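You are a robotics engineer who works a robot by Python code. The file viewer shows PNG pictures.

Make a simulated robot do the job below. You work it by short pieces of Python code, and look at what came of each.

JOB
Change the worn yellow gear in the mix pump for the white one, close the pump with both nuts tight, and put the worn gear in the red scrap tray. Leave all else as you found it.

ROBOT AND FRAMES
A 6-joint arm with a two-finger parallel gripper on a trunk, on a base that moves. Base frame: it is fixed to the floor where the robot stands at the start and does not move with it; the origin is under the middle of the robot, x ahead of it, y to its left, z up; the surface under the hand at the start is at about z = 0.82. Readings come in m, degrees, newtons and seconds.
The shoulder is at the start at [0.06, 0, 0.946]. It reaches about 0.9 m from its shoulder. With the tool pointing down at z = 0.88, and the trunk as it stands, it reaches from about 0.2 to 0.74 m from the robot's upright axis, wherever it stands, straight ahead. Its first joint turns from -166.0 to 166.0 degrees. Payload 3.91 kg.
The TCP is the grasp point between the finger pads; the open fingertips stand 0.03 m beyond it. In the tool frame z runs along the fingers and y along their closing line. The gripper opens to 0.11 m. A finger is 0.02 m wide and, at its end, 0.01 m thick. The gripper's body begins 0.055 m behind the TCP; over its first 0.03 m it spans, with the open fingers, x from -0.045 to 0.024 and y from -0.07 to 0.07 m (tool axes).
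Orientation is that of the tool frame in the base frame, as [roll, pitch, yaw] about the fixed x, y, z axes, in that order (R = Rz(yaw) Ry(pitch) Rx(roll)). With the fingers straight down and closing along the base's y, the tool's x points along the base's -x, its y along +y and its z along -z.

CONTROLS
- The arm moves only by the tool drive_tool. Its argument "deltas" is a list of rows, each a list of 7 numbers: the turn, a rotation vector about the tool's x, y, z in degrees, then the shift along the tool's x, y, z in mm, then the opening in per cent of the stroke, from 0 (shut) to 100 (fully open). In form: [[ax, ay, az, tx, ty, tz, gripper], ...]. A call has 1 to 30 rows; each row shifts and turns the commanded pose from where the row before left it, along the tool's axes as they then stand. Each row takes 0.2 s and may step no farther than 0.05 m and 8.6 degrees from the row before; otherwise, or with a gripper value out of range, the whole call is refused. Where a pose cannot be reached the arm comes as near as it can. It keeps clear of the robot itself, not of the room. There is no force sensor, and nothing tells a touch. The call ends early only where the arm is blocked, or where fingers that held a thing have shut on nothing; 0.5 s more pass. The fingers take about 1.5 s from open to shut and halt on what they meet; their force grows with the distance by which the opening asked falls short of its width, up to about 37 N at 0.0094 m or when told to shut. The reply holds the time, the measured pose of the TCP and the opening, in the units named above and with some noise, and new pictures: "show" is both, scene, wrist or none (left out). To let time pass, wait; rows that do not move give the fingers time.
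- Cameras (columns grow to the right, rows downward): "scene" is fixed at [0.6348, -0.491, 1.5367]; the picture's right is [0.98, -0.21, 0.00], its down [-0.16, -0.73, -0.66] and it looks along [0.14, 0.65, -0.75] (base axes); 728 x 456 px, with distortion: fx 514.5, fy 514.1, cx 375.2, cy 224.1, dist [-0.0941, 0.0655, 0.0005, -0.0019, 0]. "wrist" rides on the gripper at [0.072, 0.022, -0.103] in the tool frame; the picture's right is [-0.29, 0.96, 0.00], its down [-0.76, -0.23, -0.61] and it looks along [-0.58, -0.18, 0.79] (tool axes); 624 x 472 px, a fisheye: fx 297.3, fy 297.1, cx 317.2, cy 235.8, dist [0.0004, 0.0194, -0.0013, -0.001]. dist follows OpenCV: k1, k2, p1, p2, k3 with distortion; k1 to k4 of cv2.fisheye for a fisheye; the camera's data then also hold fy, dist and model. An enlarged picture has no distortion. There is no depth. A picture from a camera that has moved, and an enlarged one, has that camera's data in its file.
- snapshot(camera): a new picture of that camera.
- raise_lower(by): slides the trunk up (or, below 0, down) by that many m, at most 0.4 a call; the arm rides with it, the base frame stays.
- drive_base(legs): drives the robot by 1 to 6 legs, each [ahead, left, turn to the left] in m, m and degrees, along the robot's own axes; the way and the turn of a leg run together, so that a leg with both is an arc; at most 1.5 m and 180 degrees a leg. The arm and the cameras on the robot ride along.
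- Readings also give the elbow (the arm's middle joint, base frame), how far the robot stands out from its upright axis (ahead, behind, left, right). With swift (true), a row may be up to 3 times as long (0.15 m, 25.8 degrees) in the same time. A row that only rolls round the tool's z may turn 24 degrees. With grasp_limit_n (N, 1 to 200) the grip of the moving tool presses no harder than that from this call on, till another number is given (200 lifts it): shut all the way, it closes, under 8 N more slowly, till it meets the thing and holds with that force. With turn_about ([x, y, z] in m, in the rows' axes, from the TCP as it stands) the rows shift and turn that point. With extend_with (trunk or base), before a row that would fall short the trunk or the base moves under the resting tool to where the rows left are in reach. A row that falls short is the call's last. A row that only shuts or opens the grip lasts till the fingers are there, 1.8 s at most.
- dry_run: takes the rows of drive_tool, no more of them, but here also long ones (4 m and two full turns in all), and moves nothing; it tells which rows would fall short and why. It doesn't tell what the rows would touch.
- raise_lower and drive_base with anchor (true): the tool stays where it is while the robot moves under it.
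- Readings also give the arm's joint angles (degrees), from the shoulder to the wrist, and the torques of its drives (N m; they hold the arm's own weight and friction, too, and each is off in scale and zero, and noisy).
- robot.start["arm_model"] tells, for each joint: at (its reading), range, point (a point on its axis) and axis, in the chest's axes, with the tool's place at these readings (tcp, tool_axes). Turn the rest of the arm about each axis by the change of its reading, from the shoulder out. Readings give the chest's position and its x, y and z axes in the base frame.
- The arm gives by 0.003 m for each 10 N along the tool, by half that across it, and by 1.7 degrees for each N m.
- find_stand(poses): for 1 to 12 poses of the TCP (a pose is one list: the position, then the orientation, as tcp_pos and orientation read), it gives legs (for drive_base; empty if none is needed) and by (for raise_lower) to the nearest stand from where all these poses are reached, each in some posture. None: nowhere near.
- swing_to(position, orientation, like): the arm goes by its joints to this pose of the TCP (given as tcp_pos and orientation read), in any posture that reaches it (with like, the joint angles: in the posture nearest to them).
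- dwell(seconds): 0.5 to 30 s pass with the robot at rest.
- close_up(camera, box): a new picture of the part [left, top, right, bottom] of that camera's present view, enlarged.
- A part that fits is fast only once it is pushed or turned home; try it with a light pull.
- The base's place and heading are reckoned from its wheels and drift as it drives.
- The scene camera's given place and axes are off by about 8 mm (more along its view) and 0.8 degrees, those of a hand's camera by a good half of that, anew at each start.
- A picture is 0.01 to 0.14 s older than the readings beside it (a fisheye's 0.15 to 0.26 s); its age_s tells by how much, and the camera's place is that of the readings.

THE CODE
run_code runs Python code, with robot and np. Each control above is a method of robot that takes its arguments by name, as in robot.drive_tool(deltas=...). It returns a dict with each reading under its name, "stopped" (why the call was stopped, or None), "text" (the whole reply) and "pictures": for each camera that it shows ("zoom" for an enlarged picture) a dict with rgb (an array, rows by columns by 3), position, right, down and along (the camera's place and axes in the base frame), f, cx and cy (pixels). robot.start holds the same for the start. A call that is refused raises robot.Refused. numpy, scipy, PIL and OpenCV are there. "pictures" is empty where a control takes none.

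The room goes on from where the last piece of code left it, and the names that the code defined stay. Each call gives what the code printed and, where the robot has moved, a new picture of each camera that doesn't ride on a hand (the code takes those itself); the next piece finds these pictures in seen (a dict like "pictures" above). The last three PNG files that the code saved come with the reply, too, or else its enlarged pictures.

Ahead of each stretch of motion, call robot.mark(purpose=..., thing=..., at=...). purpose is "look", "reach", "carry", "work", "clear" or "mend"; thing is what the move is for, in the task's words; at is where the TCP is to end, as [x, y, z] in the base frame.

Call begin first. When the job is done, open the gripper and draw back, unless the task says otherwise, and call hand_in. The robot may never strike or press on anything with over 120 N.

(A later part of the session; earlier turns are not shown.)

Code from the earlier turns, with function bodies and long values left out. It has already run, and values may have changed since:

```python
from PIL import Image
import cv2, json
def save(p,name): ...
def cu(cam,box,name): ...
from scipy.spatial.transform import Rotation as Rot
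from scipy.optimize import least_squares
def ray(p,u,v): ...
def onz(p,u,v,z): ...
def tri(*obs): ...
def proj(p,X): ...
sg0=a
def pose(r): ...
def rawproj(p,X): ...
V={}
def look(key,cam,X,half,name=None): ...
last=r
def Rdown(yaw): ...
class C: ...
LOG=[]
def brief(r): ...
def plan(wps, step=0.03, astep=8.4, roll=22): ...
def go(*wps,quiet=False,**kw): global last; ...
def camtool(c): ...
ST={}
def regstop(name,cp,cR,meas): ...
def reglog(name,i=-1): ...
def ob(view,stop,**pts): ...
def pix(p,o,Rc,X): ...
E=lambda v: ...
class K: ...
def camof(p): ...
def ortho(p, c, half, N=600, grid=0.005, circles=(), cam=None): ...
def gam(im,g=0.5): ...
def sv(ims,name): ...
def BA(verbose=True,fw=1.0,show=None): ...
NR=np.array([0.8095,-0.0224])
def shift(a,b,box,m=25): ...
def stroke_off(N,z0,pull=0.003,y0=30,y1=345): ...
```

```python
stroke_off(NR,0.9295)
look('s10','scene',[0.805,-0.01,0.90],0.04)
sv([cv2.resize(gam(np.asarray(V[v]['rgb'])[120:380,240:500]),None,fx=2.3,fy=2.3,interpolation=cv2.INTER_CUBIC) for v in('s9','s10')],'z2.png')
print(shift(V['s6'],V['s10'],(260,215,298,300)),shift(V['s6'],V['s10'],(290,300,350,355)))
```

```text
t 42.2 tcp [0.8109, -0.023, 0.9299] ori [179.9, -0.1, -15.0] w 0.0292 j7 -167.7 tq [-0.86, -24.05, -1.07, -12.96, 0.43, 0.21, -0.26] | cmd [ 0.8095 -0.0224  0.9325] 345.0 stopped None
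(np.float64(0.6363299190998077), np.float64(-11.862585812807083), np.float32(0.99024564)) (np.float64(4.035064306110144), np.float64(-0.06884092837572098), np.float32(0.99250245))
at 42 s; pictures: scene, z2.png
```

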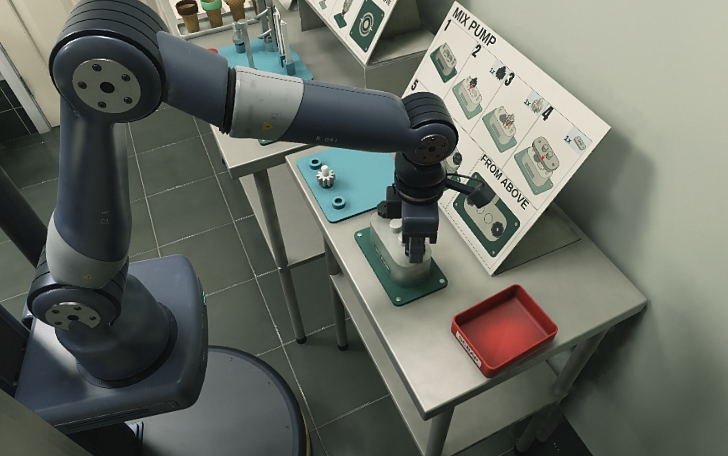

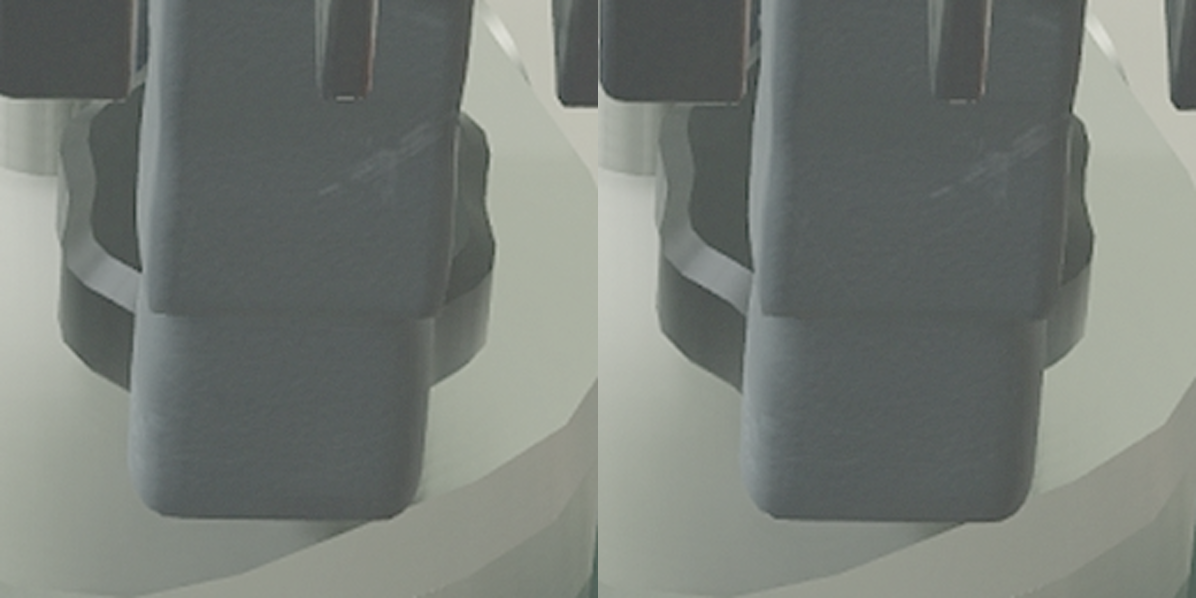

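```python
def showlog(n=20):
    for l in LOG[-n:]:
        a=np.array(l[3]['tcp_pos'])-l[0]; b=camtool(l[4])[0]-l[0]
        print(l[3]['time'],l[0],round(l[1],1),l[2],(a*1000).round(1),(b*1000).round(1),l[3]['joint torques'],l[3]['joint angles'],l[3]['chest position'])
showlog()
print(last['text'])
```

```text
8.3 [ 0.755 -0.018  1.008] 100.0 100.0 [-0.5 -1.7 -0.3] [-0.5 -0.5 -0.8] [0.7, -15.05, -0.25, -10.31, -0.13, 0.06, -0.32] [2.5, 20.3, 0.0, 79.2, 0.0, 80.5, 77.4] [0.2705, -0.0002, 0.9459]
11.4 [ 0.803 -0.022  0.985] 20.0 60 [ 0.6 -2.1  1.4] [ 0.8  0.6 -0.4] [1.66, -18.9, -1.44, -10.91, -0.14, 0.2, -0.23] [2.8, 28.5, 0.0, 71.7, 0.2, 79.8, 156.9] [0.2706, -0.0002, 0.9459]
13.1 [ 0.8089 -0.0224  0.9285] 34.8 42 [ 0.6 -0.1 -0.1] [ 0.2 -0.7 -0.6] [0.98, -19.91, -0.43, -9.86, -0.02, 0.27, -0.06] [2.6, 32.5, 0.0, 76.1, 0.0, 71.6, 142.6] [0.2707, -0.0002, 0.9459]
14.1 [ 0.8095 -0.0224  0.9283] 34.8 0 [-0.2 -0.6  0.5] [-0.5 -0.2  0.2] [0.88, -19.35, -1.27, -9.79, 0.14, -0.32, -0.24] [2.6, 32.5, 0.0, 76.0, -0.1, 71.5, 142.6] [0.2706, -0.0002, 0.9459]
15.9 [ 0.8095 -0.0224  0.9283] 124.8 0 [ 0.  -0.7  0.8] [ 0.5 -0.3 -0.2] [0.08, -17.86, 0.2, -9.25, 0.21, 0.54, -0.32] [2.6, 32.4, 0.0, 76.1, -0.1, 71.4, 52.5] [0.2707, -0.0003, 0.9459]
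18.4 [ 0.8095 -0.0224  0.93  ] 345.0 0 [-1.4 -0.4  0. ] [-0.6 -0.5 -1. ] [-0.32, -22.05, -1.01, -12.57, 0.23, -0.34, -0.24] [2.6, 32.4, 0.0, 75.9, 0.0, 71.8, -168.1] [0.2706, -0.0003, 0.9458]
22.0 [ 0.8095 -0.0224  0.929 ] 30.0 38 [ 0.4 -0.5 -0.9] [ 0.5 -0.1 -1.3] [0.51, -19.81, -0.72, -10.27, -0.09, 0.18, -0.26] [2.7, 32.4, 0.0, 76.0, 0.2, 71.5, 147.3] [0.2708, -0.0002, 0.9459]
26.1 [ 0.8095 -0.0224  0.932 ] 345.0 0 [-0.5 -1.1 -1.7] [-0.4  0.3 -2.6] [0.45, -21.74, -0.5, -14.0, 0.12, -0.5, -0.2] [2.7, 32.4, 0.0, 75.8, 0.1, 71.8, -168.0] [0.2706, -0.0003, 0.9458]
30.9 [ 0.8095 -0.0224  0.9292] 30.0 0 [-1.9 -1.4  0.9] [ 0.6  0.  -2.7] [-0.01, -20.29, -0.53, -10.0, 0.31, 0.56, -0.21] [2.6, 32.3, 0.0, 76.2, 0.0, 71.3, 147.5] [0.2708, -0.0004, 0.9458]
34.1 [ 0.8095 -0.0224  0.9322] 345.0 0 [-0.2  0.6 -1.6] [ 0.6  1.2 -3.1] [0.0, -24.05, -1.03, -12.33, 0.38, 0.14, -0.23] [2.6, 32.2, 0.0, 76.1, -0.1, 71.6, -167.6] [0.2701, -0.0, 0.9447]
38.9 [ 0.8095 -0.0224  0.9295] 30.0 0 [ 0.2 -0.9 -1. ] [ 1.7 -0.8 -2.6] [0.09, -20.25, -0.8, -10.62, 0.38, 0.48, -0.04] [2.6, 32.6, 0.0, 75.8, 0.0, 71.7, 147.4] [0.2699, -0.0, 0.9447]
42.2 [ 0.8095 -0.0224  0.9325] 345.0 0 [ 1.4 -0.6 -2.6] [ 1.3  0.7 -4.4] [-0.86, -24.05, -1.07, -12.96, 0.43, 0.21, -0.26] [2.6, 32.4, 0.0, 75.9, -0.1, 71.6, -167.7] [0.2701, -0.0, 0.9447]
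time: 42.2
tcp_pos: [0.8109, -0.023, 0.9299]
orientation: [179.9, -0.1, -15.0]
grip_width: 0.0292
joint angles: [2.6, 32.4, 0.0, 75.9, -0.1, 71.6, -167.7]
joint torques: [-0.86, -24.05, -1.07, -12.96, 0.43, 0.21, -0.26]
elbow: [0.5009, -0.0079, 1.2707]
joints allow a turn about the tool's z of: [340.0, 0.0]
trunk travel left (down, up): [-0.386, 0.204]
robot x, y, heading: [0.27, -0.0002, -0.2]
stands out: [0.631, 0.296, 0.296, 0.296]
chest position: [0.2701, -0.0, 0.9447]
chest axes: [[1.0, -0.0005, -0.0012], [0.0005, 1.0, -0.0002], [0.0012, 0.0002, 1.0]]
at 42 s; pictures: none, as the robot has not moved
```

```python
prev=V['s10']; up=11.9; z0=0.9315; total=1255
for i in range(3):
    stroke_off(NR,z0); total+=315
    cur=look('sx','scene',[0.805,-0.01,0.90],0.04)
    s=shift(prev,cur,(260,int(215-up),298,int(300-up))); up-=s[1]; prev=cur; z0+=0.0008
    tq=last['joint torques']; print(total,s,'rise mm',-s[1]/3.64,tq[1]+tq[3])
    if abs(-s[1]/3.64-1.1)>0.45 or tq[1]+tq[3]>-33: break
save(cur,'z2.png')
```

```text
t 50.0 tcp [0.8097, -0.0236, 0.9319] ori [179.9, 0.2, -14.7] w 0.0292 j7 -167.9 tq [0.83, -19.48, -0.83, -10.12, 0.05, 0.27, -0.18] | cmd [ 0.8095 -0.0224  0.9345] 345.0 stopped None
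1570 (np.float64(2.2540362775325775), np.float64(-9.139653339982033), np.float32(0.98756766)) rise mm 2.5108937747203384 -29.6
at 50 s; pictures: scene, z2.png
```

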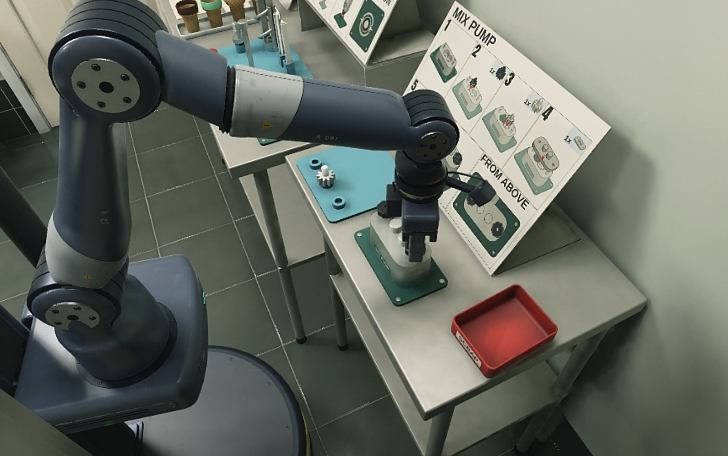

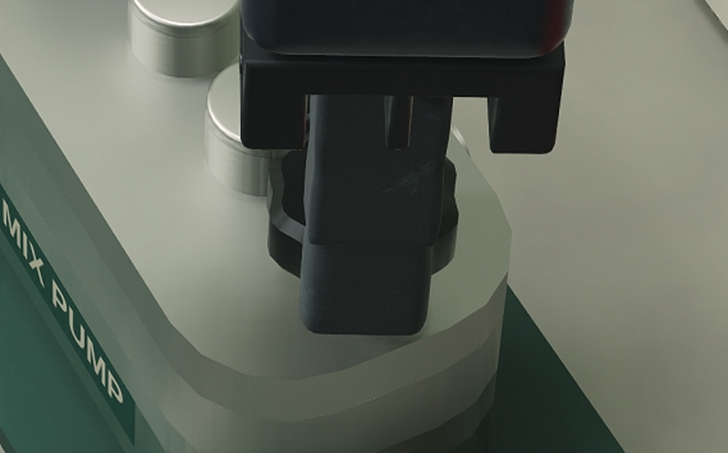

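```python
def cal(p):
    o,Rc=camof(p); q=dict(p); q['position']=o; q['right'],q['down'],q['along']=Rc.T; return q
TH=np.radians(12.33); ex=np.array([np.cos(TH),np.sin(TH)]); ey=np.array([-np.sin(TH),np.cos(TH)])
toP=lambda X:np.array([X[:2]@ex,X[:2]@ey]); frP=lambda a,b:a*ex+b*ey
sc=robot.snapshot(camera='scene')['pictures']['scene']; sc['cam']='scene'; sg0['cam']='scene'
print('mat',[toP(onz(cal(sg0),*q,0.8235)) for q in [(215,100),(335,317),(625,212),(490,25),(550,242),(560,120)]])
print('placard',[toP(onz(cal(sc),*q,0.82)) for q in [(384,133),(491,275),(581,238)]])
print('tray',[onz(cal(sc),*q,0.85) for q in [(452,319),(517,284),(558,329),(489,369)]])
print({k:toP(v) for k,v in K.pts.items()})
MR=frP(0.845,0.014)
robot.mark(purpose="carry",thing="right pump nut to the blue mat",at=[*MR,0.869])
go(dict(p=[*NR,0.950],step=0.006),dict(p=[*NR,0.968],yaw=337,step=0.018))
look('sx','scene',[0.805,-0.01,0.91],0.05,'z1.png')
```

```text
mat [array([0.7152, 0.1707]), array([ 0.7137, -0.0177]), array([ 0.8869, -0.0173]), array([0.8895, 0.1601]), array([ 0.8395, -0.0193]), array([0.8889, 0.0651])]
placard [array([0.9122, 0.1684]), array([ 0.9085, -0.2453]), array([ 1.0997, -0.2502])]
tray [array([ 0.8405, -0.1259,  0.85  ]), array([ 0.9614, -0.0908,  0.85  ]), array([ 0.989 , -0.1813,  0.85  ]), array([ 0.8654, -0.2156,  0.85  ])]
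{'bL': array([ 0.7862, -0.1304]), 'bR': array([ 0.7862, -0.161 ]), 'gt': array([0.7434, 0.0796]), 'nL': array([ 0.786 , -0.0968]), 'nR': array([ 0.786 , -0.1951]), 'r1': array([0.7418, 0.0151]), 'r3': array([0.7437, 0.1415]), 'sBL': array([ 0.8267, -0.0714]), 'sBR': array([ 0.8263, -0.2216]), 'sFL': array([ 0.7459, -0.0704]), 'sFR': array([ 0.7459, -0.2215])}
t 51.2 tcp [0.8098, -0.023, 0.9659] ori [179.8, 0.2, -23.0] w 0.0292 j7 -159.7 tq [-0.13, -19.39, 0.0, -10.94, -0.1, 0.35, -0.14] | cmd [ 0.8095 -0.0224  0.968 ] 337.0 stopped None
at 51 s; pictures: scene, z1.png
```

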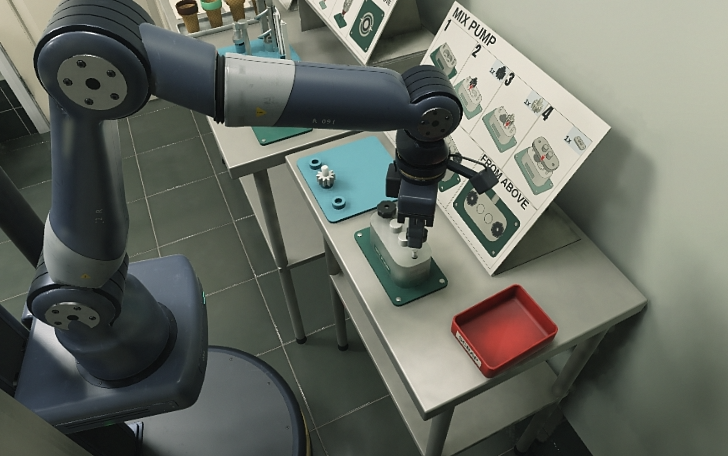

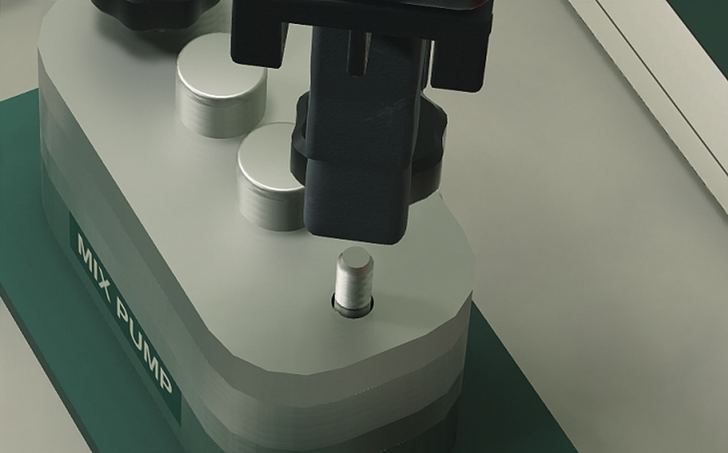

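```python
V['s11']=V['sx']; reglog(11)
def onaxis(p,u,v,xy):
    o,d=ray(cal(p),u,v); t=(np.array(xy[:2])-o[:2])@d[:2]/(d[:2]@d[:2]); X=o+t*d; return X,(X[:2]-xy[:2])
print('stud top',onaxis(V['s11'],356,257,K.pts['nR']),'hole',onaxis(V['s11'],352.5,304,K.pts['nR']))
look('w11','wrist',[0.81,-0.022,0.905],0.045,'z1.png')
mid=frP(0.835,-0.04)
go(dict(p=[*mid,0.955],yaw=245),dict(p=[*MR,0.92],yaw=211),dict(p=[*MR,0.888],yaw=192.3))
reglog(12)
save(last['pictures']['wrist'],'w.png')
look('s12','scene',[*MR,0.84],0.05,'z2.png')
```

```text
stud top (array([ 0.8098, -0.0228,  0.8992]), array([ 0.0002, -0.0001])) hole (array([ 0.8098, -0.0228,  0.8822]), array([ 0.0002, -0.0001]))
t 55.5 tcp [0.8206, 0.1939, 0.8865] ori [-179.9, 0.2, -167.7] w 0.0292 j7 9.4 tq [1.13, -21.88, -1.2, -9.9, -0.03, 0.21, -0.19] | cmd [0.8225 0.1941 0.888 ] 192.3 stopped None
at 55 s; pictures: scene, z1.png, w.png, z2.png
```

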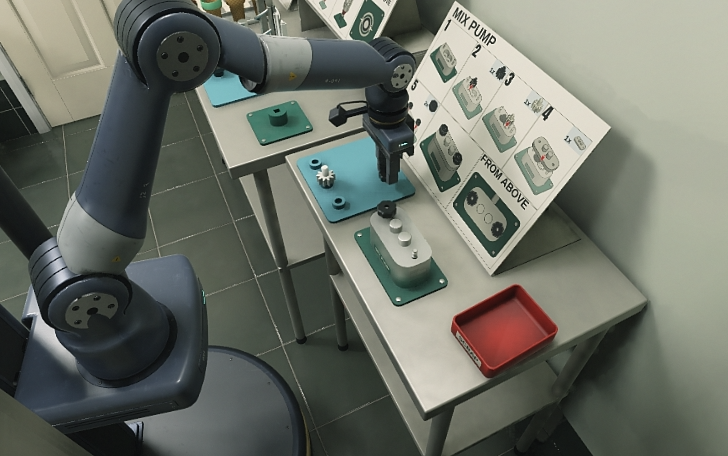

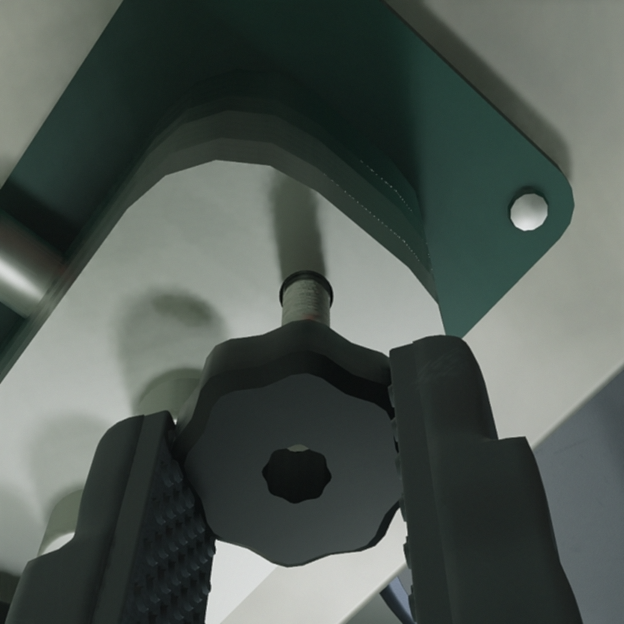

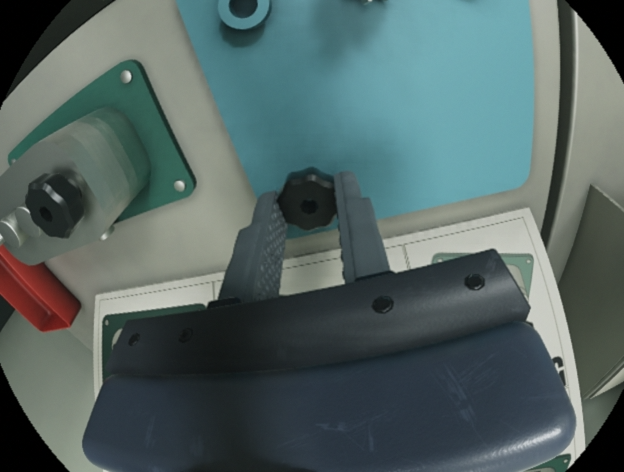

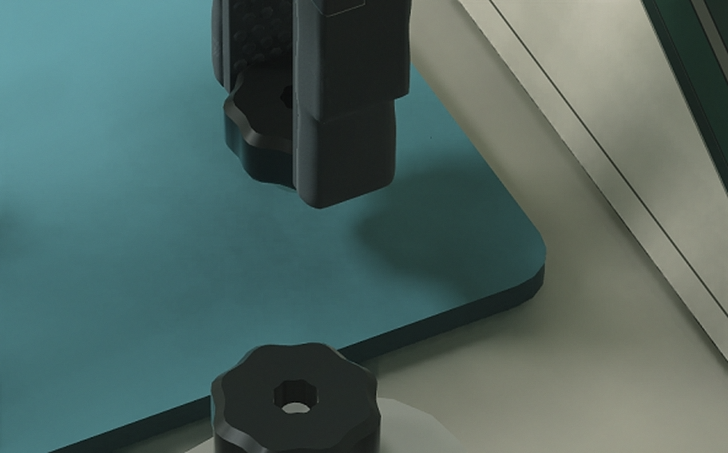

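```python
look('w12r','wrist',[0.7215,0.173,0.833],0.03,'z1.png')
look('w12p','wrist',[0.783,0.098,0.83],0.06,'z2.png')
cm=frP(0.88,-0.01)
look('w12c','wrist',[*cm,0.824],0.05)
cm2=frP(0.88,0.165)
look('w12d','wrist',[*cm2,0.824],0.04,'z3.png')
look('s12d','scene',[*cm2,0.824],0.04)
```

```text
at 55 s; pictures: z1.png, z2.png, z3.png
```

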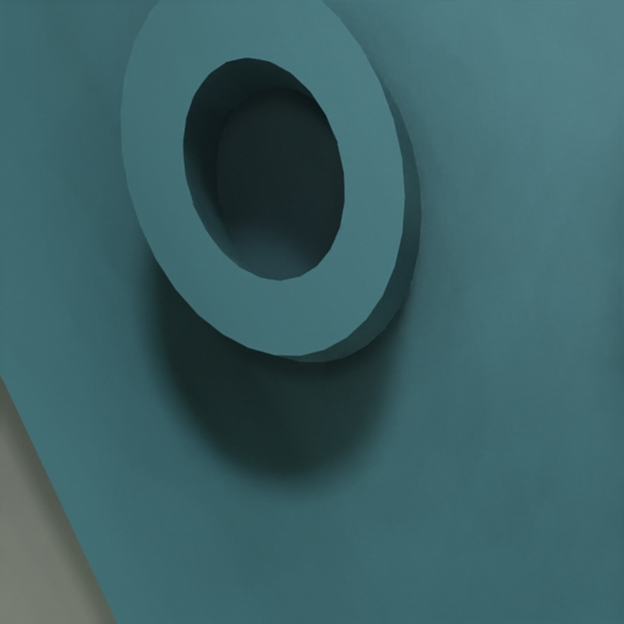

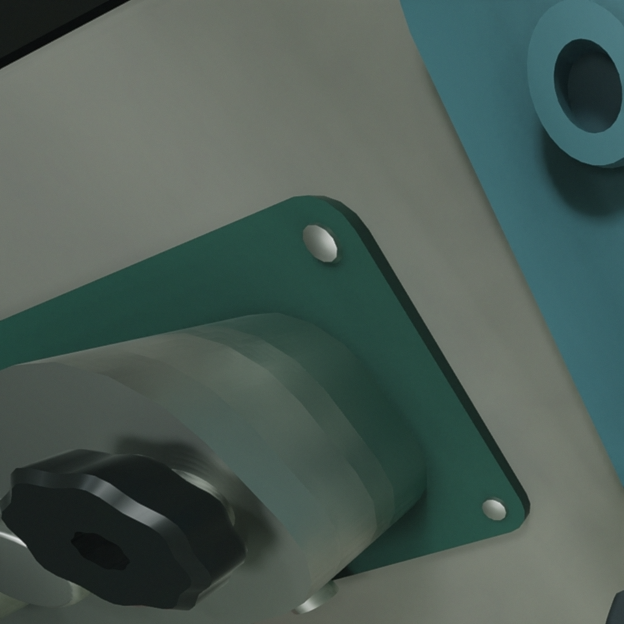

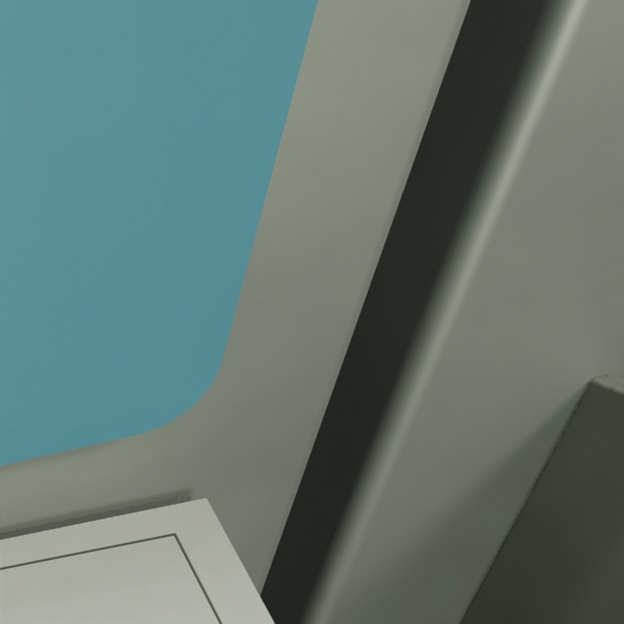

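```python
ST[12]['p']=ST[12]['p']+[0,0,-0.0018]
def circ_px(p,pts,z):
    X=np.array([onz(p,*q,z) for q in pts]); s=least_squares(lambda a:np.hypot(X[:,0]-a[0],X[:,1]-a[1])-a[2],[*X.mean(0)[:2],0.005]).x
    return proj(p,[s[0],s[1],z]),s
uv,s=circ_px(V['w12r'],[(247,58),(184,145),(279,280),(345,190),(326,111),(206,229)],0.833); print(uv,s)
ob('w12r',12,r1=tuple(uv)); ob('w12p',12,sFL=(320,243),sBL=(494,509),nL=(101,551))
BA()
V['s12']['stop']='s';V['w12c']['stop']=12
for z in (0.820,0.822,0.824,0.826):
    print(z,[toP(onz(cal(V['w12p']),*q,z)) for q in [(450,117),(610,455)]],[toP(onz(cal(V['s12']),*q,z)) for q in [(55,450),(500,291)]])
print('ring r1 foot',onaxis(V['s3m'],362,379,K.pts['r1'][:2]-0.0125*np.array([0.114,0.993])),onaxis(V['s3m'],362,357,K.pts['r1'][:2]-0.0125*np.array([0.114,0.993])))
```

```text
[265.5448 173.362 ] [0.7237 0.1668 0.0072]
cost 41.987051201007716 mount [ 0.002   0.0034 -0.0006] [-0.0891 -0.1669 -0.3741] sd [0.0004 0.0004 0.0008] scene [ 0.0112  0.0074 -0.0116] [-0.4628  0.8718 -1.0404] 
off [-0.0002 -0.0003 -0.0003] [-0.0219 -0.0039  0.044 ] 0.009567439142925365 0.029982050238097045 0.0008341112559097229
1 [ 0.7035 -0.0147  1.0315] [ 0.0003  0.0003 -0.0002] [-0.0381 -0.0582 -0.037 ]
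2 [ 0.7546 -0.0187  1.0074] [-0.0002 -0.0004 -0.0003] [0.0249 0.0014 0.0625]
3 [ 0.8033 -0.0226  0.9848] [ 0.0004 -0.0003  0.0001] [0.0363 0.0165 0.104 ]
4 [ 0.8085 -0.0228  0.9284] [-0.0003 -0.0001  0.0002] [-0.04    0.155  -0.0804]
12 [0.822  0.1942 0.886 ] [-0.0003  0.0004  0.0002] [-0.005  -0.1186 -0.005 ]
bL [0.7956 0.04   0.8967] [0.0003 0.0003 0.0008]
bR [0.8022 0.0102 0.8969] [0.0003 0.0003 0.0008]
gt [0.7095 0.2352 0.8639] [0.0009 0.0025 0.003 ]
nL [0.7882 0.0728 0.9038] [0.0003 0.0004 0.0008]
nR [ 0.8093 -0.0229  0.9044] [0.0003 0.0003 0.0008]
r1 [0.7218 0.17   0.8352] [0.0004 0.0004 0.0011]
r3 [0.6967 0.2951 0.8277] [0.001  0.0043 0.0047]
sBL [0.8221 0.1066 0.8257] [0.0004 0.0005 0.001 ]
sBR [ 0.8539 -0.0401  0.8255] [0.0004 0.0005 0.0012]
sFL [0.7438 0.0898 0.8248] [0.0004 0.0004 0.0009]
sFR [ 0.7758 -0.0572  0.8259] [0.0004 0.0004 0.001 ]
('w1m', 'r1', array([-1. ,  2.2]))
('s4', 1, -0.0229, array([-2.1, -1.8]))
('s3f', -1, -0.0329, array([2.3, 0.5]))
('s3f', 1, -0.0329, array([0.4, 1.9]))
('s2f', -1, 0.055, array([-1.7,  1. ]))
('s2f', 1, 0.055, array([ 0.1, -4.8]))
0.82 [array([ 0.7337, -0.0251]), array([ 0.8211, -0.0258])] [array([ 0.7681, -0.0194]), array([ 0.875 , -0.0199])]
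0.822 [array([ 0.7341, -0.0244]), array([ 0.8205, -0.025 ])] [array([ 0.7674, -0.021 ]), array([ 0.874 , -0.0215])]
0.824 [array([ 0.7345, -0.0236]), array([ 0.8199, -0.0242])] [array([ 0.7668, -0.0227]), array([ 0.873 , -0.0232])]
0.826 [array([ 0.735 , -0.0228]), array([ 0.8193, -0.0234])] [array([ 0.7661, -0.0244]), array([ 0.872 , -0.0249])]
ring r1 foot (array([0.7187, 0.1578, 0.8245]), array([-0.0016,  0.0002])) (array([0.7194, 0.1577, 0.8353]), array([-0.0009,  0.0001]))
at 55 s; pictures: none, as the robot has not moved
```

```python
go(dict(p=[*MR,0.874],step=0.007),dict(p=[*MR,0.8697],step=0.0025))
robot.mark(purpose="clear",thing="right pump nut",at=[*MR,0.91])
go(dict(g=42,n=2),dict(p=[*MR,0.90],step=0.016),dict(p=[*frP(0.83,0.0),0.95],yaw=160))
reglog(13)
look('s13','scene',[*MR,0.84],0.05,'z2.png')
save(last['pictures']['wrist'],'w.png')
NL=np.array([0.7885,0.0733])
robot.mark(purpose="reach",thing="left pump nut",at=[*NL,0.930])
go(dict(p=[*NL,0.948],yaw=34.8))
reglog(14)
look('w14','wrist',[0.792,0.055,0.89],0.06,'z1.png')
look('s14','scene',[0.79,0.065,0.91],0.045,'z3.png')
showlog(4)
```

```text
t 56.4 tcp [0.8217, 0.1935, 0.87] ori [-180.0, 0.0, -167.5] w 0.0292 j7 9.2 tq [0.64, -20.29, -0.52, -9.76, -0.06, -0.15, -0.12] | cmd [0.8225 0.1941 0.8697] 192.3 stopped None
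t 58.7 tcp [0.8114, 0.1788, 0.9486] ori [-179.8, 0.0, 160.1] w 0.0458 j7 40.4 tq [1.01, -22.39, -0.46, -10.14, -0.09, 0.0, -0.16] | cmd [0.8109 0.1772 0.95  ] 160.0 stopped None
t 62.3 tcp [0.7886, 0.0728, 0.9476] ori [-179.8, -0.2, 35.0] w 0.0458 j7 153.9 tq [0.29, -17.89, -0.85, -10.43, -0.11, 0.07, -0.15] | cmd [0.7885 0.0733 0.948 ] 34.8 stopped None
55.5 [0.8225 0.1941 0.888 ] 192.3 0 [-1.9 -0.2 -1.5] [-0.8 -0.2 -3.7] [1.13, -21.88, -1.2, -9.9, -0.03, 0.21, -0.19] [-21.7, 42.0, 0.0, 68.2, -0.1, 69.5, 9.4] [0.2716, -0.0, 0.9468]
56.4 [0.8225 0.1941 0.8697] 192.3 0 [-0.8 -0.6  0.3] [-0.7  0.3  0.1] [0.64, -20.29, -0.52, -9.76, -0.06, -0.15, -0.12] [-21.6, 43.5, 0.0, 68.8, 0.0, 67.6, 9.2] [0.2716, -0.0, 0.9468]
58.7 [0.8109 0.1772 0.95  ] 160.0 42 [ 0.5  1.6 -1.4] [-0.3  1.6 -0.8] [1.01, -22.39, -0.46, -10.14, -0.09, 0.0, -0.16] [-20.5, 36.2, 0.0, 66.3, -0.1, 77.5, 40.4] [0.2716, -0.0, 0.9467]
62.3 [0.7885 0.0733 0.948 ] 34.8 42 [ 0.1 -0.5 -0.4] [ 0.2  0.3 -0.7] [0.29, -17.89, -0.85, -10.43, -0.11, 0.07, -0.15] [-9.0, 29.0, 0.0, 77.7, 0.3, 73.2, 153.9] [0.2715, -0.0003, 0.9468]
at 62 s; pictures: scene, w.png, z1.png, z3.png
```

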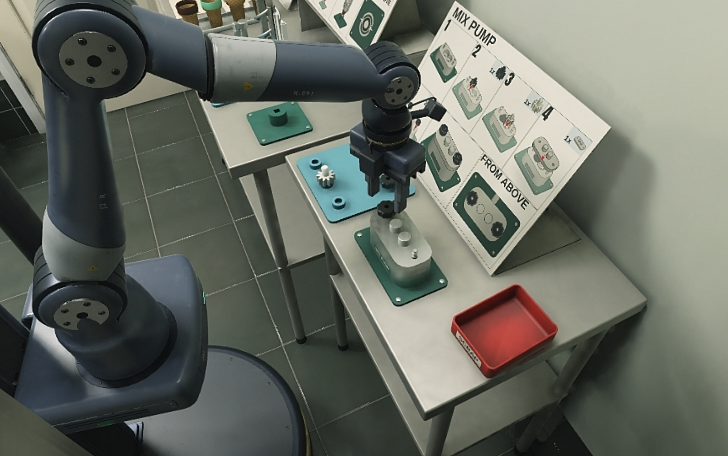

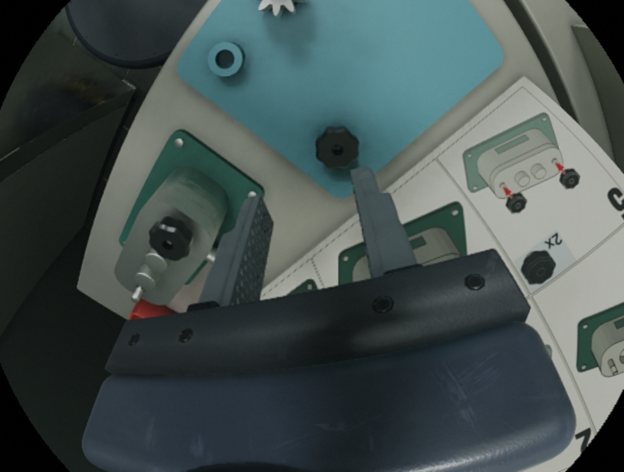

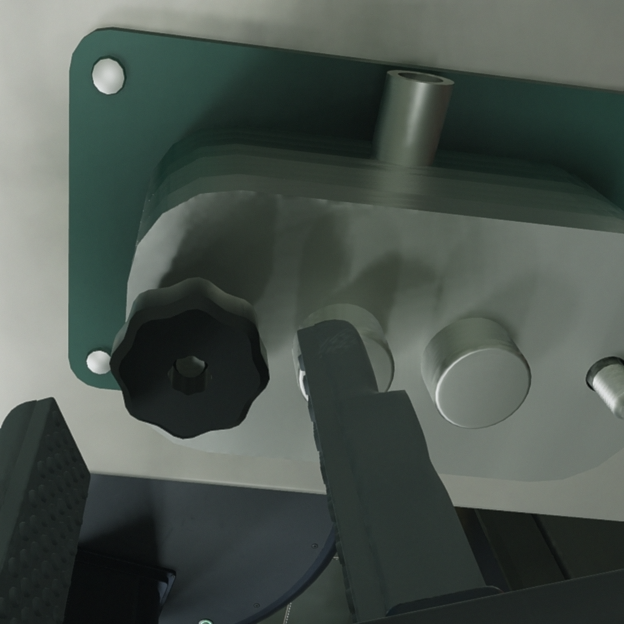

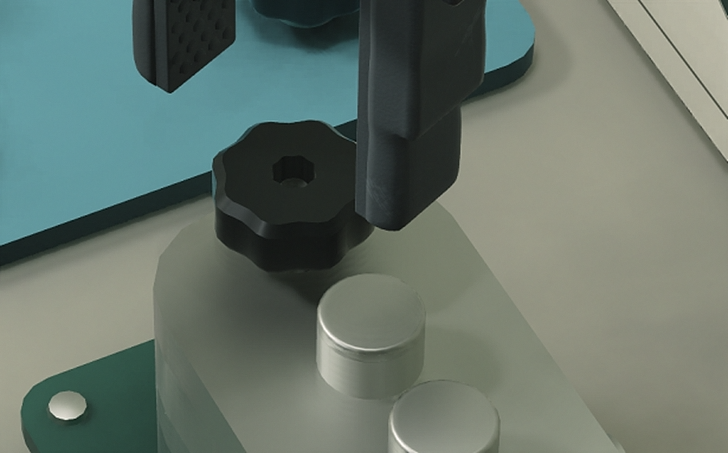

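```python
def locate(wobs=(),sobs=(),half=None,verbose=True):
    # wobs: (view,point,(u,v)); sobs: (view,(sx,sy),(u,v)) fingertip corners in the scene view
    half=(half or last['grip_width']/2)+K.gy; l=LOG[-1]; meas=[pose(l[3]),camtool(l[4])]
    def f(x,ret=False):
        P=C.p+x[:3]; R=E(x[3:])@C.R; out=[]
        for v,k,uv in wobs:
            X=K.pts[k] if isinstance(k,str) else np.array(k)
            out+=list((pix(V[v],P+R@K.t,R@K.M,X)-uv)/1.5)
        for v,(sx,sy),uv in sobs:
            out+=list((pix(V[v],K.so,K.sR,P+R@np.array([sx*K.hw,sy*half,K.zt]))-uv)/2)
        if ret: return np.array(out)
        out+=list(x[:3]/0.002)+list(x[3:]/0.003)
        for mp,mR in meas: out+=list((P-mp)/0.001)+list(Rot.from_matrix(R@mR.T).as_rotvec()/0.0025)
        return np.array(out)
    x=least_squares(f,np.zeros(6),x_scale=0.001).x; P=C.p+x[:3]; R=E(x[3:])@C.R
    if verbose: print('actual',P,'minus cmd mm',(x[:3]*1000).round(2),'rot',np.degrees(x[3:]).round(2),'res',f(x,True).round(1))
    for v,_,_ in wobs: V[v]['tool']=(P,R)
    return P,R
P,R=locate([('w14','sBL',(108.5,76)),('w14','sFL',(99,362)),('w14','nL',(189.5,376)),('w14','bR',(483,388))],[('s14',(-1,-1),(169,93)),('s14',(1,-1),(235,39))])
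print(R.T@(K.pts['nL']-P))
```

```text
actual [0.7885 0.0731 0.9471] minus cmd mm [-0.01 -0.24 -0.93] rot [ 0.22 -0.01  0.13] res [ 0.   0.6  0.5 -0.6  0.1  0.  -0.7  0.1 -0.  -0.3 -0.6  0.2]
[-0.0004  0.0002  0.0433]
at 62 s; pictures: none, as the robot has not moved
```

```python
NL=np.array([0.7883,0.0730])
go(dict(p=[*NL,0.9294],step=0.007,g=38),dict(g=0,n=2))
robot.mark(purpose="work",thing="left pump nut (unscrew)",at=[*NL,0.934])
go(dict(yaw=64.8,astep=15),dict(p=[*NL,0.9305],yaw=349.8,astep=22))
prev=look('sL0','scene',[0.79,0.07,0.905],0.04,'z2.png')
look('wx','wrist',[*NL,0.90],0.035,'z1.png')
showlog(2)
```

```text
t 64.4 tcp [0.7876, 0.0727, 0.9299] ori [-179.9, -0.1, 35.0] w 0.029 j7 154.0 tq [-0.22, -18.67, 0.19, -10.75, 0.33, 0.23, -0.04] | cmd [0.7883 0.073  0.9294] 34.8 stopped None
t 68.1 tcp [0.7882, 0.0734, 0.9295] ori [180.0, 0.1, -9.9] w 0.029 j7 -161.0 tq [0.08, -19.86, -0.22, -9.84, 0.29, 0.43, -0.3] | cmd [0.7883 0.073  0.9305] 349.8 stopped None
64.4 [0.7883 0.073  0.9294] 34.8 0 [-0.7 -0.3  0.5] [ 0.5 -0.2 -2.2] [-0.22, -18.67, 0.19, -10.75, 0.33, 0.23, -0.04] [-9.1, 30.1, 0.0, 79.6, 0.1, 70.2, 154.0] [0.2717, -0.0004, 0.9467]
68.1 [0.7883 0.073  0.9305] 349.8 0 [-0.1  0.4 -1. ] [ 0.5  0.  -1.5] [0.08, -19.86, -0.22, -9.84, 0.29, 0.43, -0.3] [-9.1, 30.1, 0.0, 79.4, 0.0, 70.5, -161.0] [0.2717, -0.0005, 0.9467]
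at 68 s; pictures: scene, z2.png, z1.png
```

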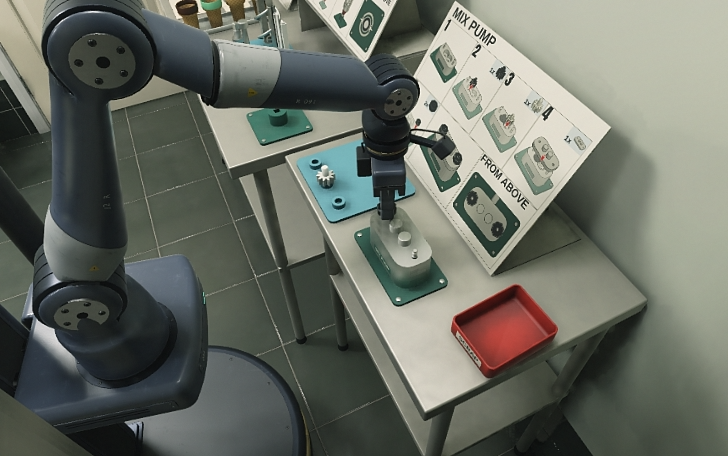

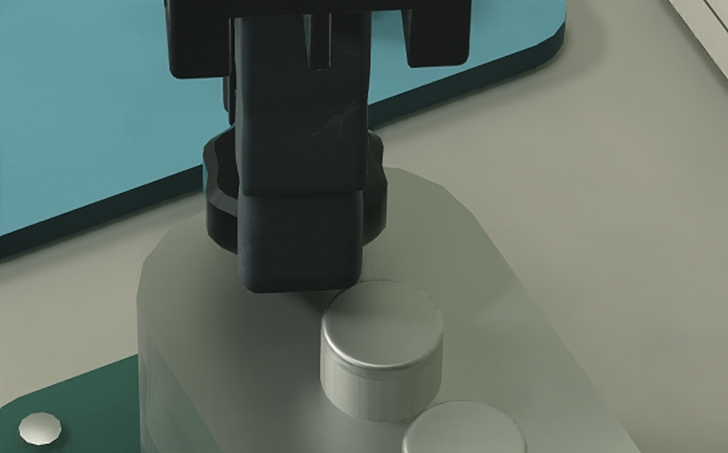

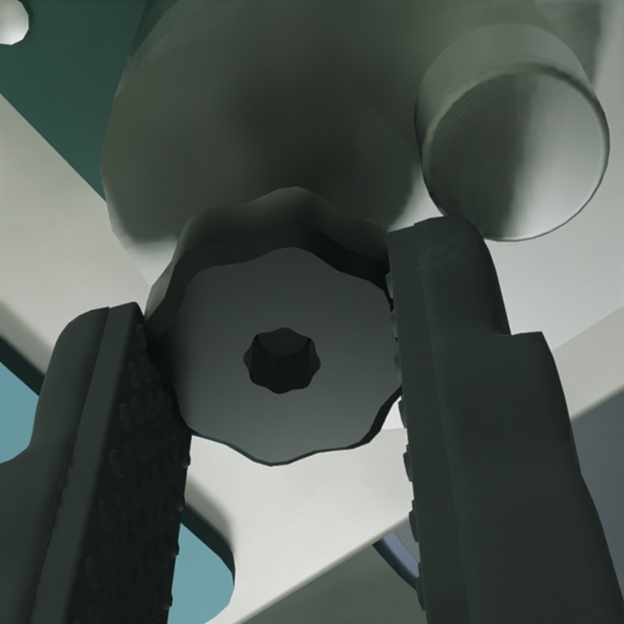

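```python
up=0; z0=0.9298; ok=True
for i in range(3):
    stroke_off(NL,z0,pull=0.0012,y0=34.8,y1=349.8)
    cur=look('sx','scene',[0.79,0.07,0.905],0.04)
    s=shift(prev,cur,(207,int(165-up),234,int(255-up))); up-=s[1]; prev=cur; z0+=0.0004
    print(s,'rise mm',-s[1]/3.8)
    if abs(-s[1]/3.8-1.1)>0.5: ok=False; break
if ok:
    stroke_off(NL,0.9310,pull=0.003,y0=34.8,y1=282.3)
look('sx','scene',[0.79,0.07,0.905],0.04,'z2.png'); save(prev,'z1.png')
showlog(3)
```

```text
t 75.8 tcp [0.7877, 0.0728, 0.93] ori [179.9, 0.0, -10.1] w 0.029 j7 -160.7 tq [-0.56, -20.69, -1.53, -12.11, 0.25, 0.27, -0.01] | cmd [0.7883 0.073  0.931 ] 349.8 stopped None
(np.float64(0.2477124035358429), np.float64(-4.263651221990585), np.float32(0.9940884)) rise mm 1.1220134794712067
t 84.0 tcp [0.7893, 0.0728, 0.9297] ori [179.8, 0.0, -9.8] w 0.029 j7 -160.9 tq [-0.35, -19.73, -0.26, -8.92, 0.63, 0.22, -0.2] | cmd [0.7883 0.073  0.9314] 349.8 stopped None
(np.float64(0.10885084420442581), np.float64(-4.014890884049237), np.float32(0.9967797)) rise mm 1.056550232644536
t 91.9 tcp [0.7886, 0.0727, 0.929] ori [179.9, 0.1, -10.0] w 0.029 j7 -161.0 tq [1.12, -19.27, -0.14, -9.42, -0.11, 0.7, -0.29] | cmd [0.7883 0.073  0.9318] 349.8 stopped None
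(np.float64(0.07989806681871414), np.float64(-4.101495265960693), np.float32(0.99638337)) rise mm 1.0793408594633405
t 99.1 tcp [0.7881, 0.0726, 0.9328] ori [180.0, -0.2, -77.6] w 0.029 j7 -93.1 tq [0.87, -18.79, -0.97, -8.75, 0.12, 0.39, -0.28] | cmd [0.7883 0.073  0.934 ] 282.3 stopped None
91.9 [0.7883 0.073  0.9318] 349.8 0 [ 0.3 -0.3 -2.8] [-0.   0.7 -3.5] [1.12, -19.27, -0.14, -9.42, -0.11, 0.7, -0.29] [-9.1, 30.1, 0.0, 79.4, 0.0, 70.5, -161.0] [0.2717, -0.0002, 0.9467]
96.4 [0.7883 0.073  0.931 ] 34.8 0 [ 0.7 -1.4 -1.9] [-0.1  0.9 -2.7] [-0.01, -19.52, -0.21, -10.67, 0.47, 0.33, -0.14] [-9.2, 30.2, 0.0, 79.5, -0.2, 70.5, 154.5] [0.2717, -0.0005, 0.9467]
99.1 [0.7883 0.073  0.934 ] 282.3 0 [-0.2 -0.4 -1.2] [ 0.4  0.  -3.8] [0.87, -18.79, -0.97, -8.75, 0.12, 0.39, -0.28] [-9.2, 29.9, 0.0, 79.4, -0.1, 70.6, -93.1] [0.2716, -0.0002, 0.9468]
at 99 s; pictures: scene, z2.png, z1.png
```

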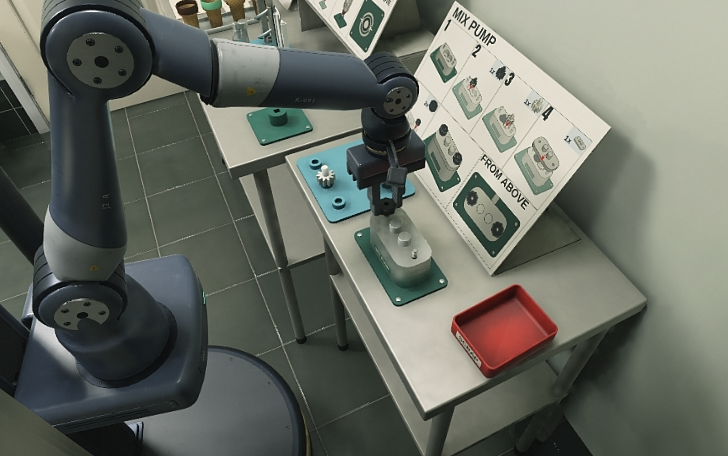

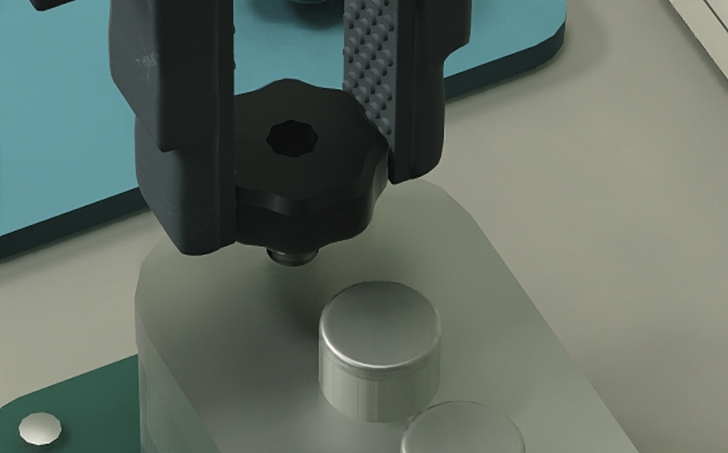

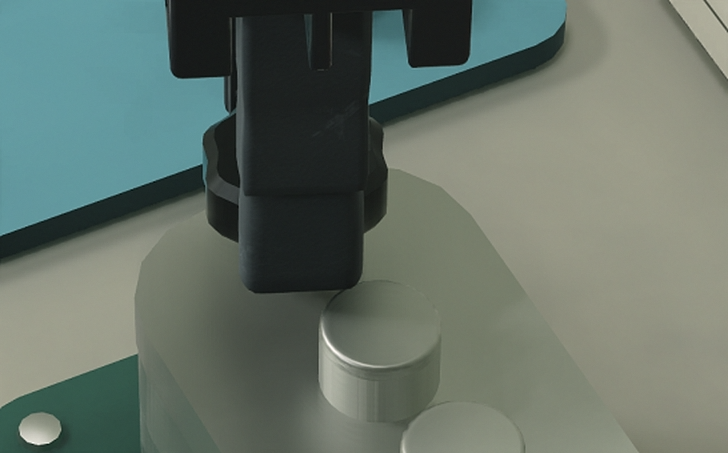

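```python
V['s15']=V['sx']
print(onaxis(V['s15'],292,138,K.pts['nL']),onaxis(V['s14'],294,171,K.pts['nL']))
def plan(wps,step=0.03,astep=8.4,roll=22):
    p,R,yaw,g=C.p.copy(),C.R.copy(),C.yaw,C.g; rows=[]; st=[]; pt=p.copy()
    for w in wps:
        p1=np.array(w.get('p',pt),float); y1=w.get('yaw',yaw); g1=w.get('g',g)
        d=np.linalg.norm(p1-pt); a=abs(y1-yaw)
        pure=d<1e-9 and a>0
        n=max(1,int(np.ceil(d/w.get('step',step)-1e-9)),int(np.ceil(a/w.get('astep',roll if pure else astep)-1e-9)),w.get('n',1))
        p0,y0,g0=pt.copy(),yaw,g
        for i in range(1,n+1):
            s=i/n; pt=p0+(p1-p0)*s; yn=y0+(y1-y0)*s; gn=g0+(g1-g0)*s if w.get('ramp') else g1
            rv=Rot.from_matrix(R.T@Rdown(yn)).as_rotvec(degrees=True).round(2); t=(R.T@(pt-p)*1000).round(1)
            if d<1e-9: t=t*0
            rows.append([float(x)+0.0 for x in (*rv,*t,round(gn,1))]); p=p+R@t/1000; R=R@E(np.radians(rv)); yaw,g=yn,gn; st.append((p.copy(),R.copy(),yaw,g))
    return rows,st
look('w15','wrist',[0.79,0.06,0.89],0.06,'z1.png')
```

```text
(array([0.7882, 0.0729, 0.9108]), array([-0.0001,  0.    ])) (array([0.7887, 0.0727, 0.904 ]), array([ 0.0004, -0.0001]))
at 99 s; pictures: z1.png
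```

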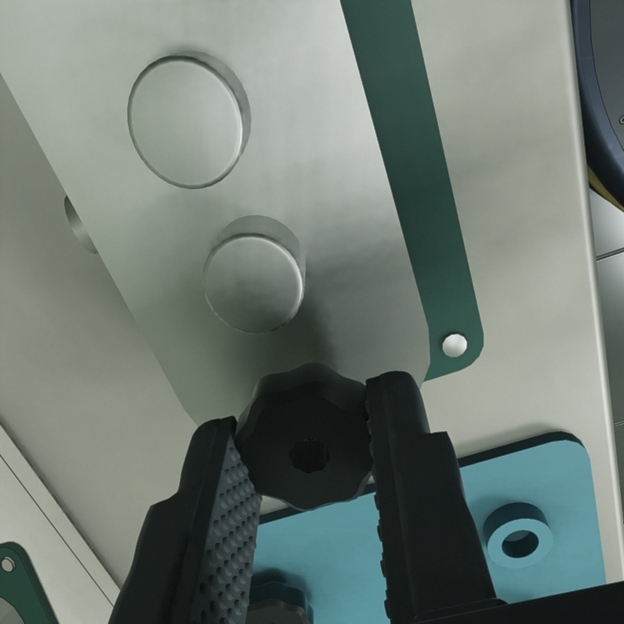

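```python
P,R=locate([('w15','sFL',(455,345)),('w15','r1',(520,544)),('w15','bR',(186,122.5)),('w15','bL',(254,283)),('w15',[0.7882,0.0729,0.9108],(309,455))])
print('nut in tool',R.T@(np.array([0.7882,0.0729,0.9108])-P))
C.p[2]=P[2]
dn=P[2]-(0.9108-0.022); print('bottom below tcp',dn)
ML=frP(0.790,0.012); zL=0.8248+dn-0.0003
robot.mark(purpose="carry",thing="left pump nut to the blue mat",at=[*ML,zL])
go(dict(p=[*NL,0.948],step=0.006),dict(p=[*(NL+0.003*ey),0.958],yaw=274),dict(p=[*frP(0.789,-0.02),0.945],yaw=224),dict(p=[*ML,0.905],yaw=200),dict(p=[*ML,0.875],yaw=192.3,step=0.016),dict(p=[*ML,zL],step=0.003))
look('s16','scene',[*ML,0.84],0.05,'z2.png')
showlog(1)
```

```text
actual [0.7874 0.074  0.9303] minus cmd mm [-0.94  1.   -3.67] rot [ 0.05 -0.19 -0.47] res [-2.   3.  -9.4  4.1  5.9 -3.1  1.5  0.1 -1.5 -0.6]
nut in tool [ 0.0013 -0.0005  0.0195]
bottom below tcp 0.0415316638085218
t 103.1 tcp [0.7682, 0.1812, 0.8687] ori [179.9, -0.2, -167.6] w 0.029 j7 9.9 tq [0.86, -19.49, -0.05, -9.82, -0.01, 0.04, -0.16] | cmd [0.7692 0.1804 0.866 ] 192.3 stopped None
103.1 [0.7692 0.1804 0.866 ] 192.3 0 [-1.   0.8  2.7] [0.5 1.1 2.2] [0.86, -19.49, -0.05, -9.82, -0.01, 0.04, -0.16] [-22.4, 36.4, 0.0, 81.4, 0.1, 62.2, 9.9] [0.2716, -0.0, 0.9468]
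at 103 s; pictures: scene, z2.png
```

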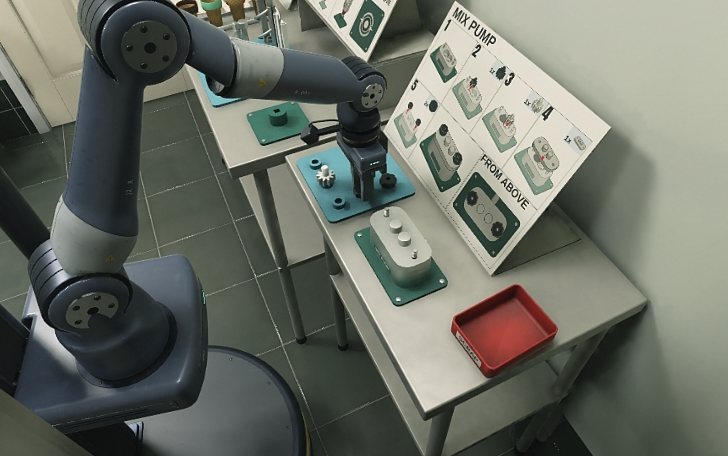

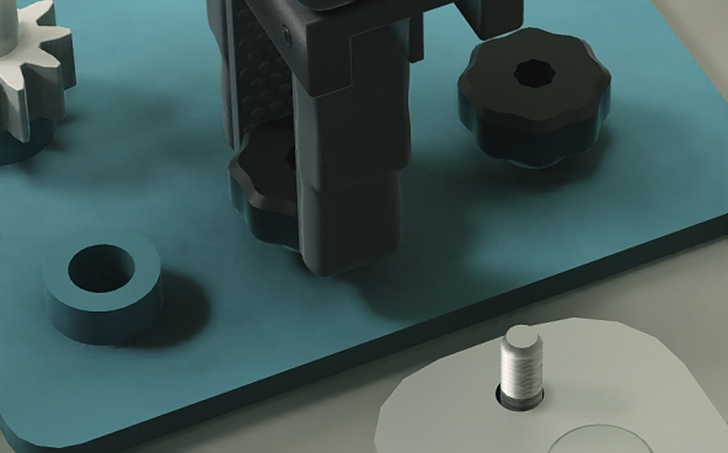

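```python
print('nut R',onz(cal(V['s16']),535,73.5,0.8468),MR,'ring',onz(cal(V['s16']),101.5,268.5,0.8352))
w=robot.snapshot(camera='wrist')['pictures']['wrist']; save(w,'w.png'); print(camtool(w)[0])
look('w16','wrist',[0.765,0.13,0.83],0.075,'z1.png')
Image.fromarray(cv2.resize(gam(np.asarray(V['s16']['rgb'])[60:300,180:460]),None,fx=3,fy=3,interpolation=cv2.INTER_CUBIC)).save('z2.png')
```

```text
nut R [0.822  0.193  0.8468] [0.8225 0.1941] ring [0.7213 0.1696 0.8352]
[0.7697 0.1815 0.8682]
at 103 s; pictures: w.png, z1.png, z2.png
```

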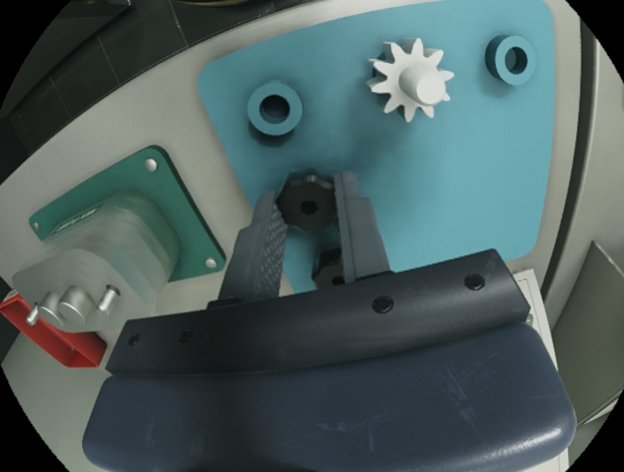

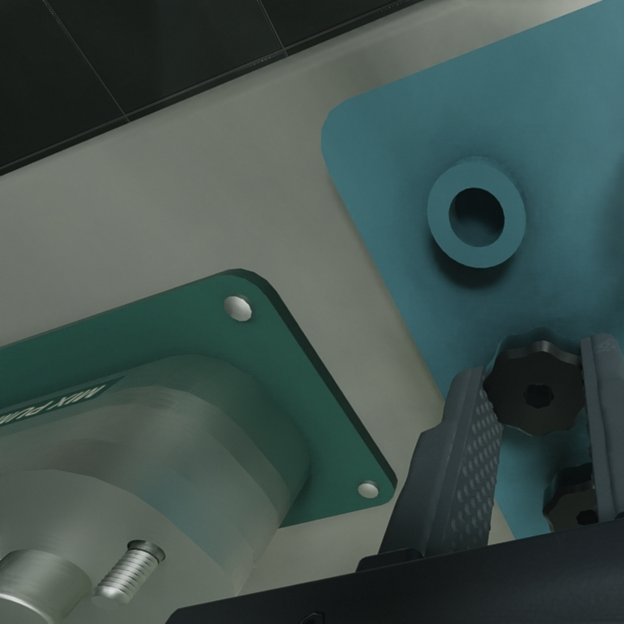

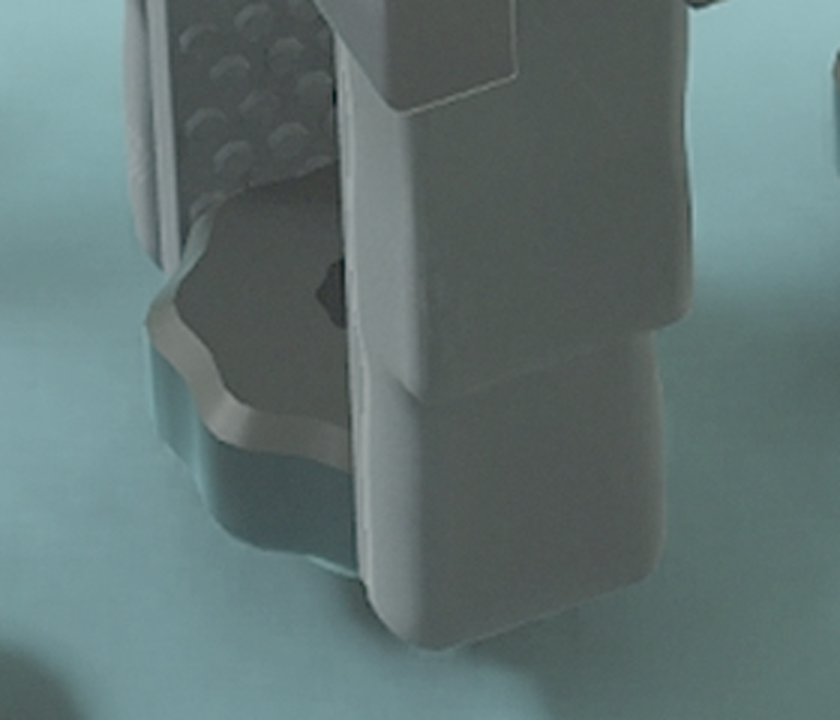

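```python
P,R=locate([('w16','sFL',(238,308.5)),('w16','sBL',(368.5,490)),('w16','r1',(476.5,217.5))])
reglog(16); ST[16]['p']=P.copy()
X,e=tri((cal(V['w16']),539.5,396),(cal(V['s16']),180+380/3,60+296/3)); print(X,e,R.T@(X-P))
for k,X,h,n in [('w16g',[0.7095,0.233,0.85],0.028,'z1.png'),('w16r',[0.70,0.27,0.835],0.05,'z2.png')]:
    look(k,'wrist',X,h,n); V[k]['tool']=(P,R)
look('s16g','scene',[0.703,0.243,0.86],0.04,'z3.png')
```

```text
actual [0.769  0.1819 0.8682] minus cmd mm [-0.2   1.46  2.14] rot [ 0.03  0.1  -0.06] res [-0.  -1.2 -1.3  0.1  1.4  0.9]
[0.7694 0.1815 0.8457] [0.0008, 0.0008] [-0.0003 -0.0005  0.0225]
at 103 s; pictures: z1.png, z2.png, z3.png
```

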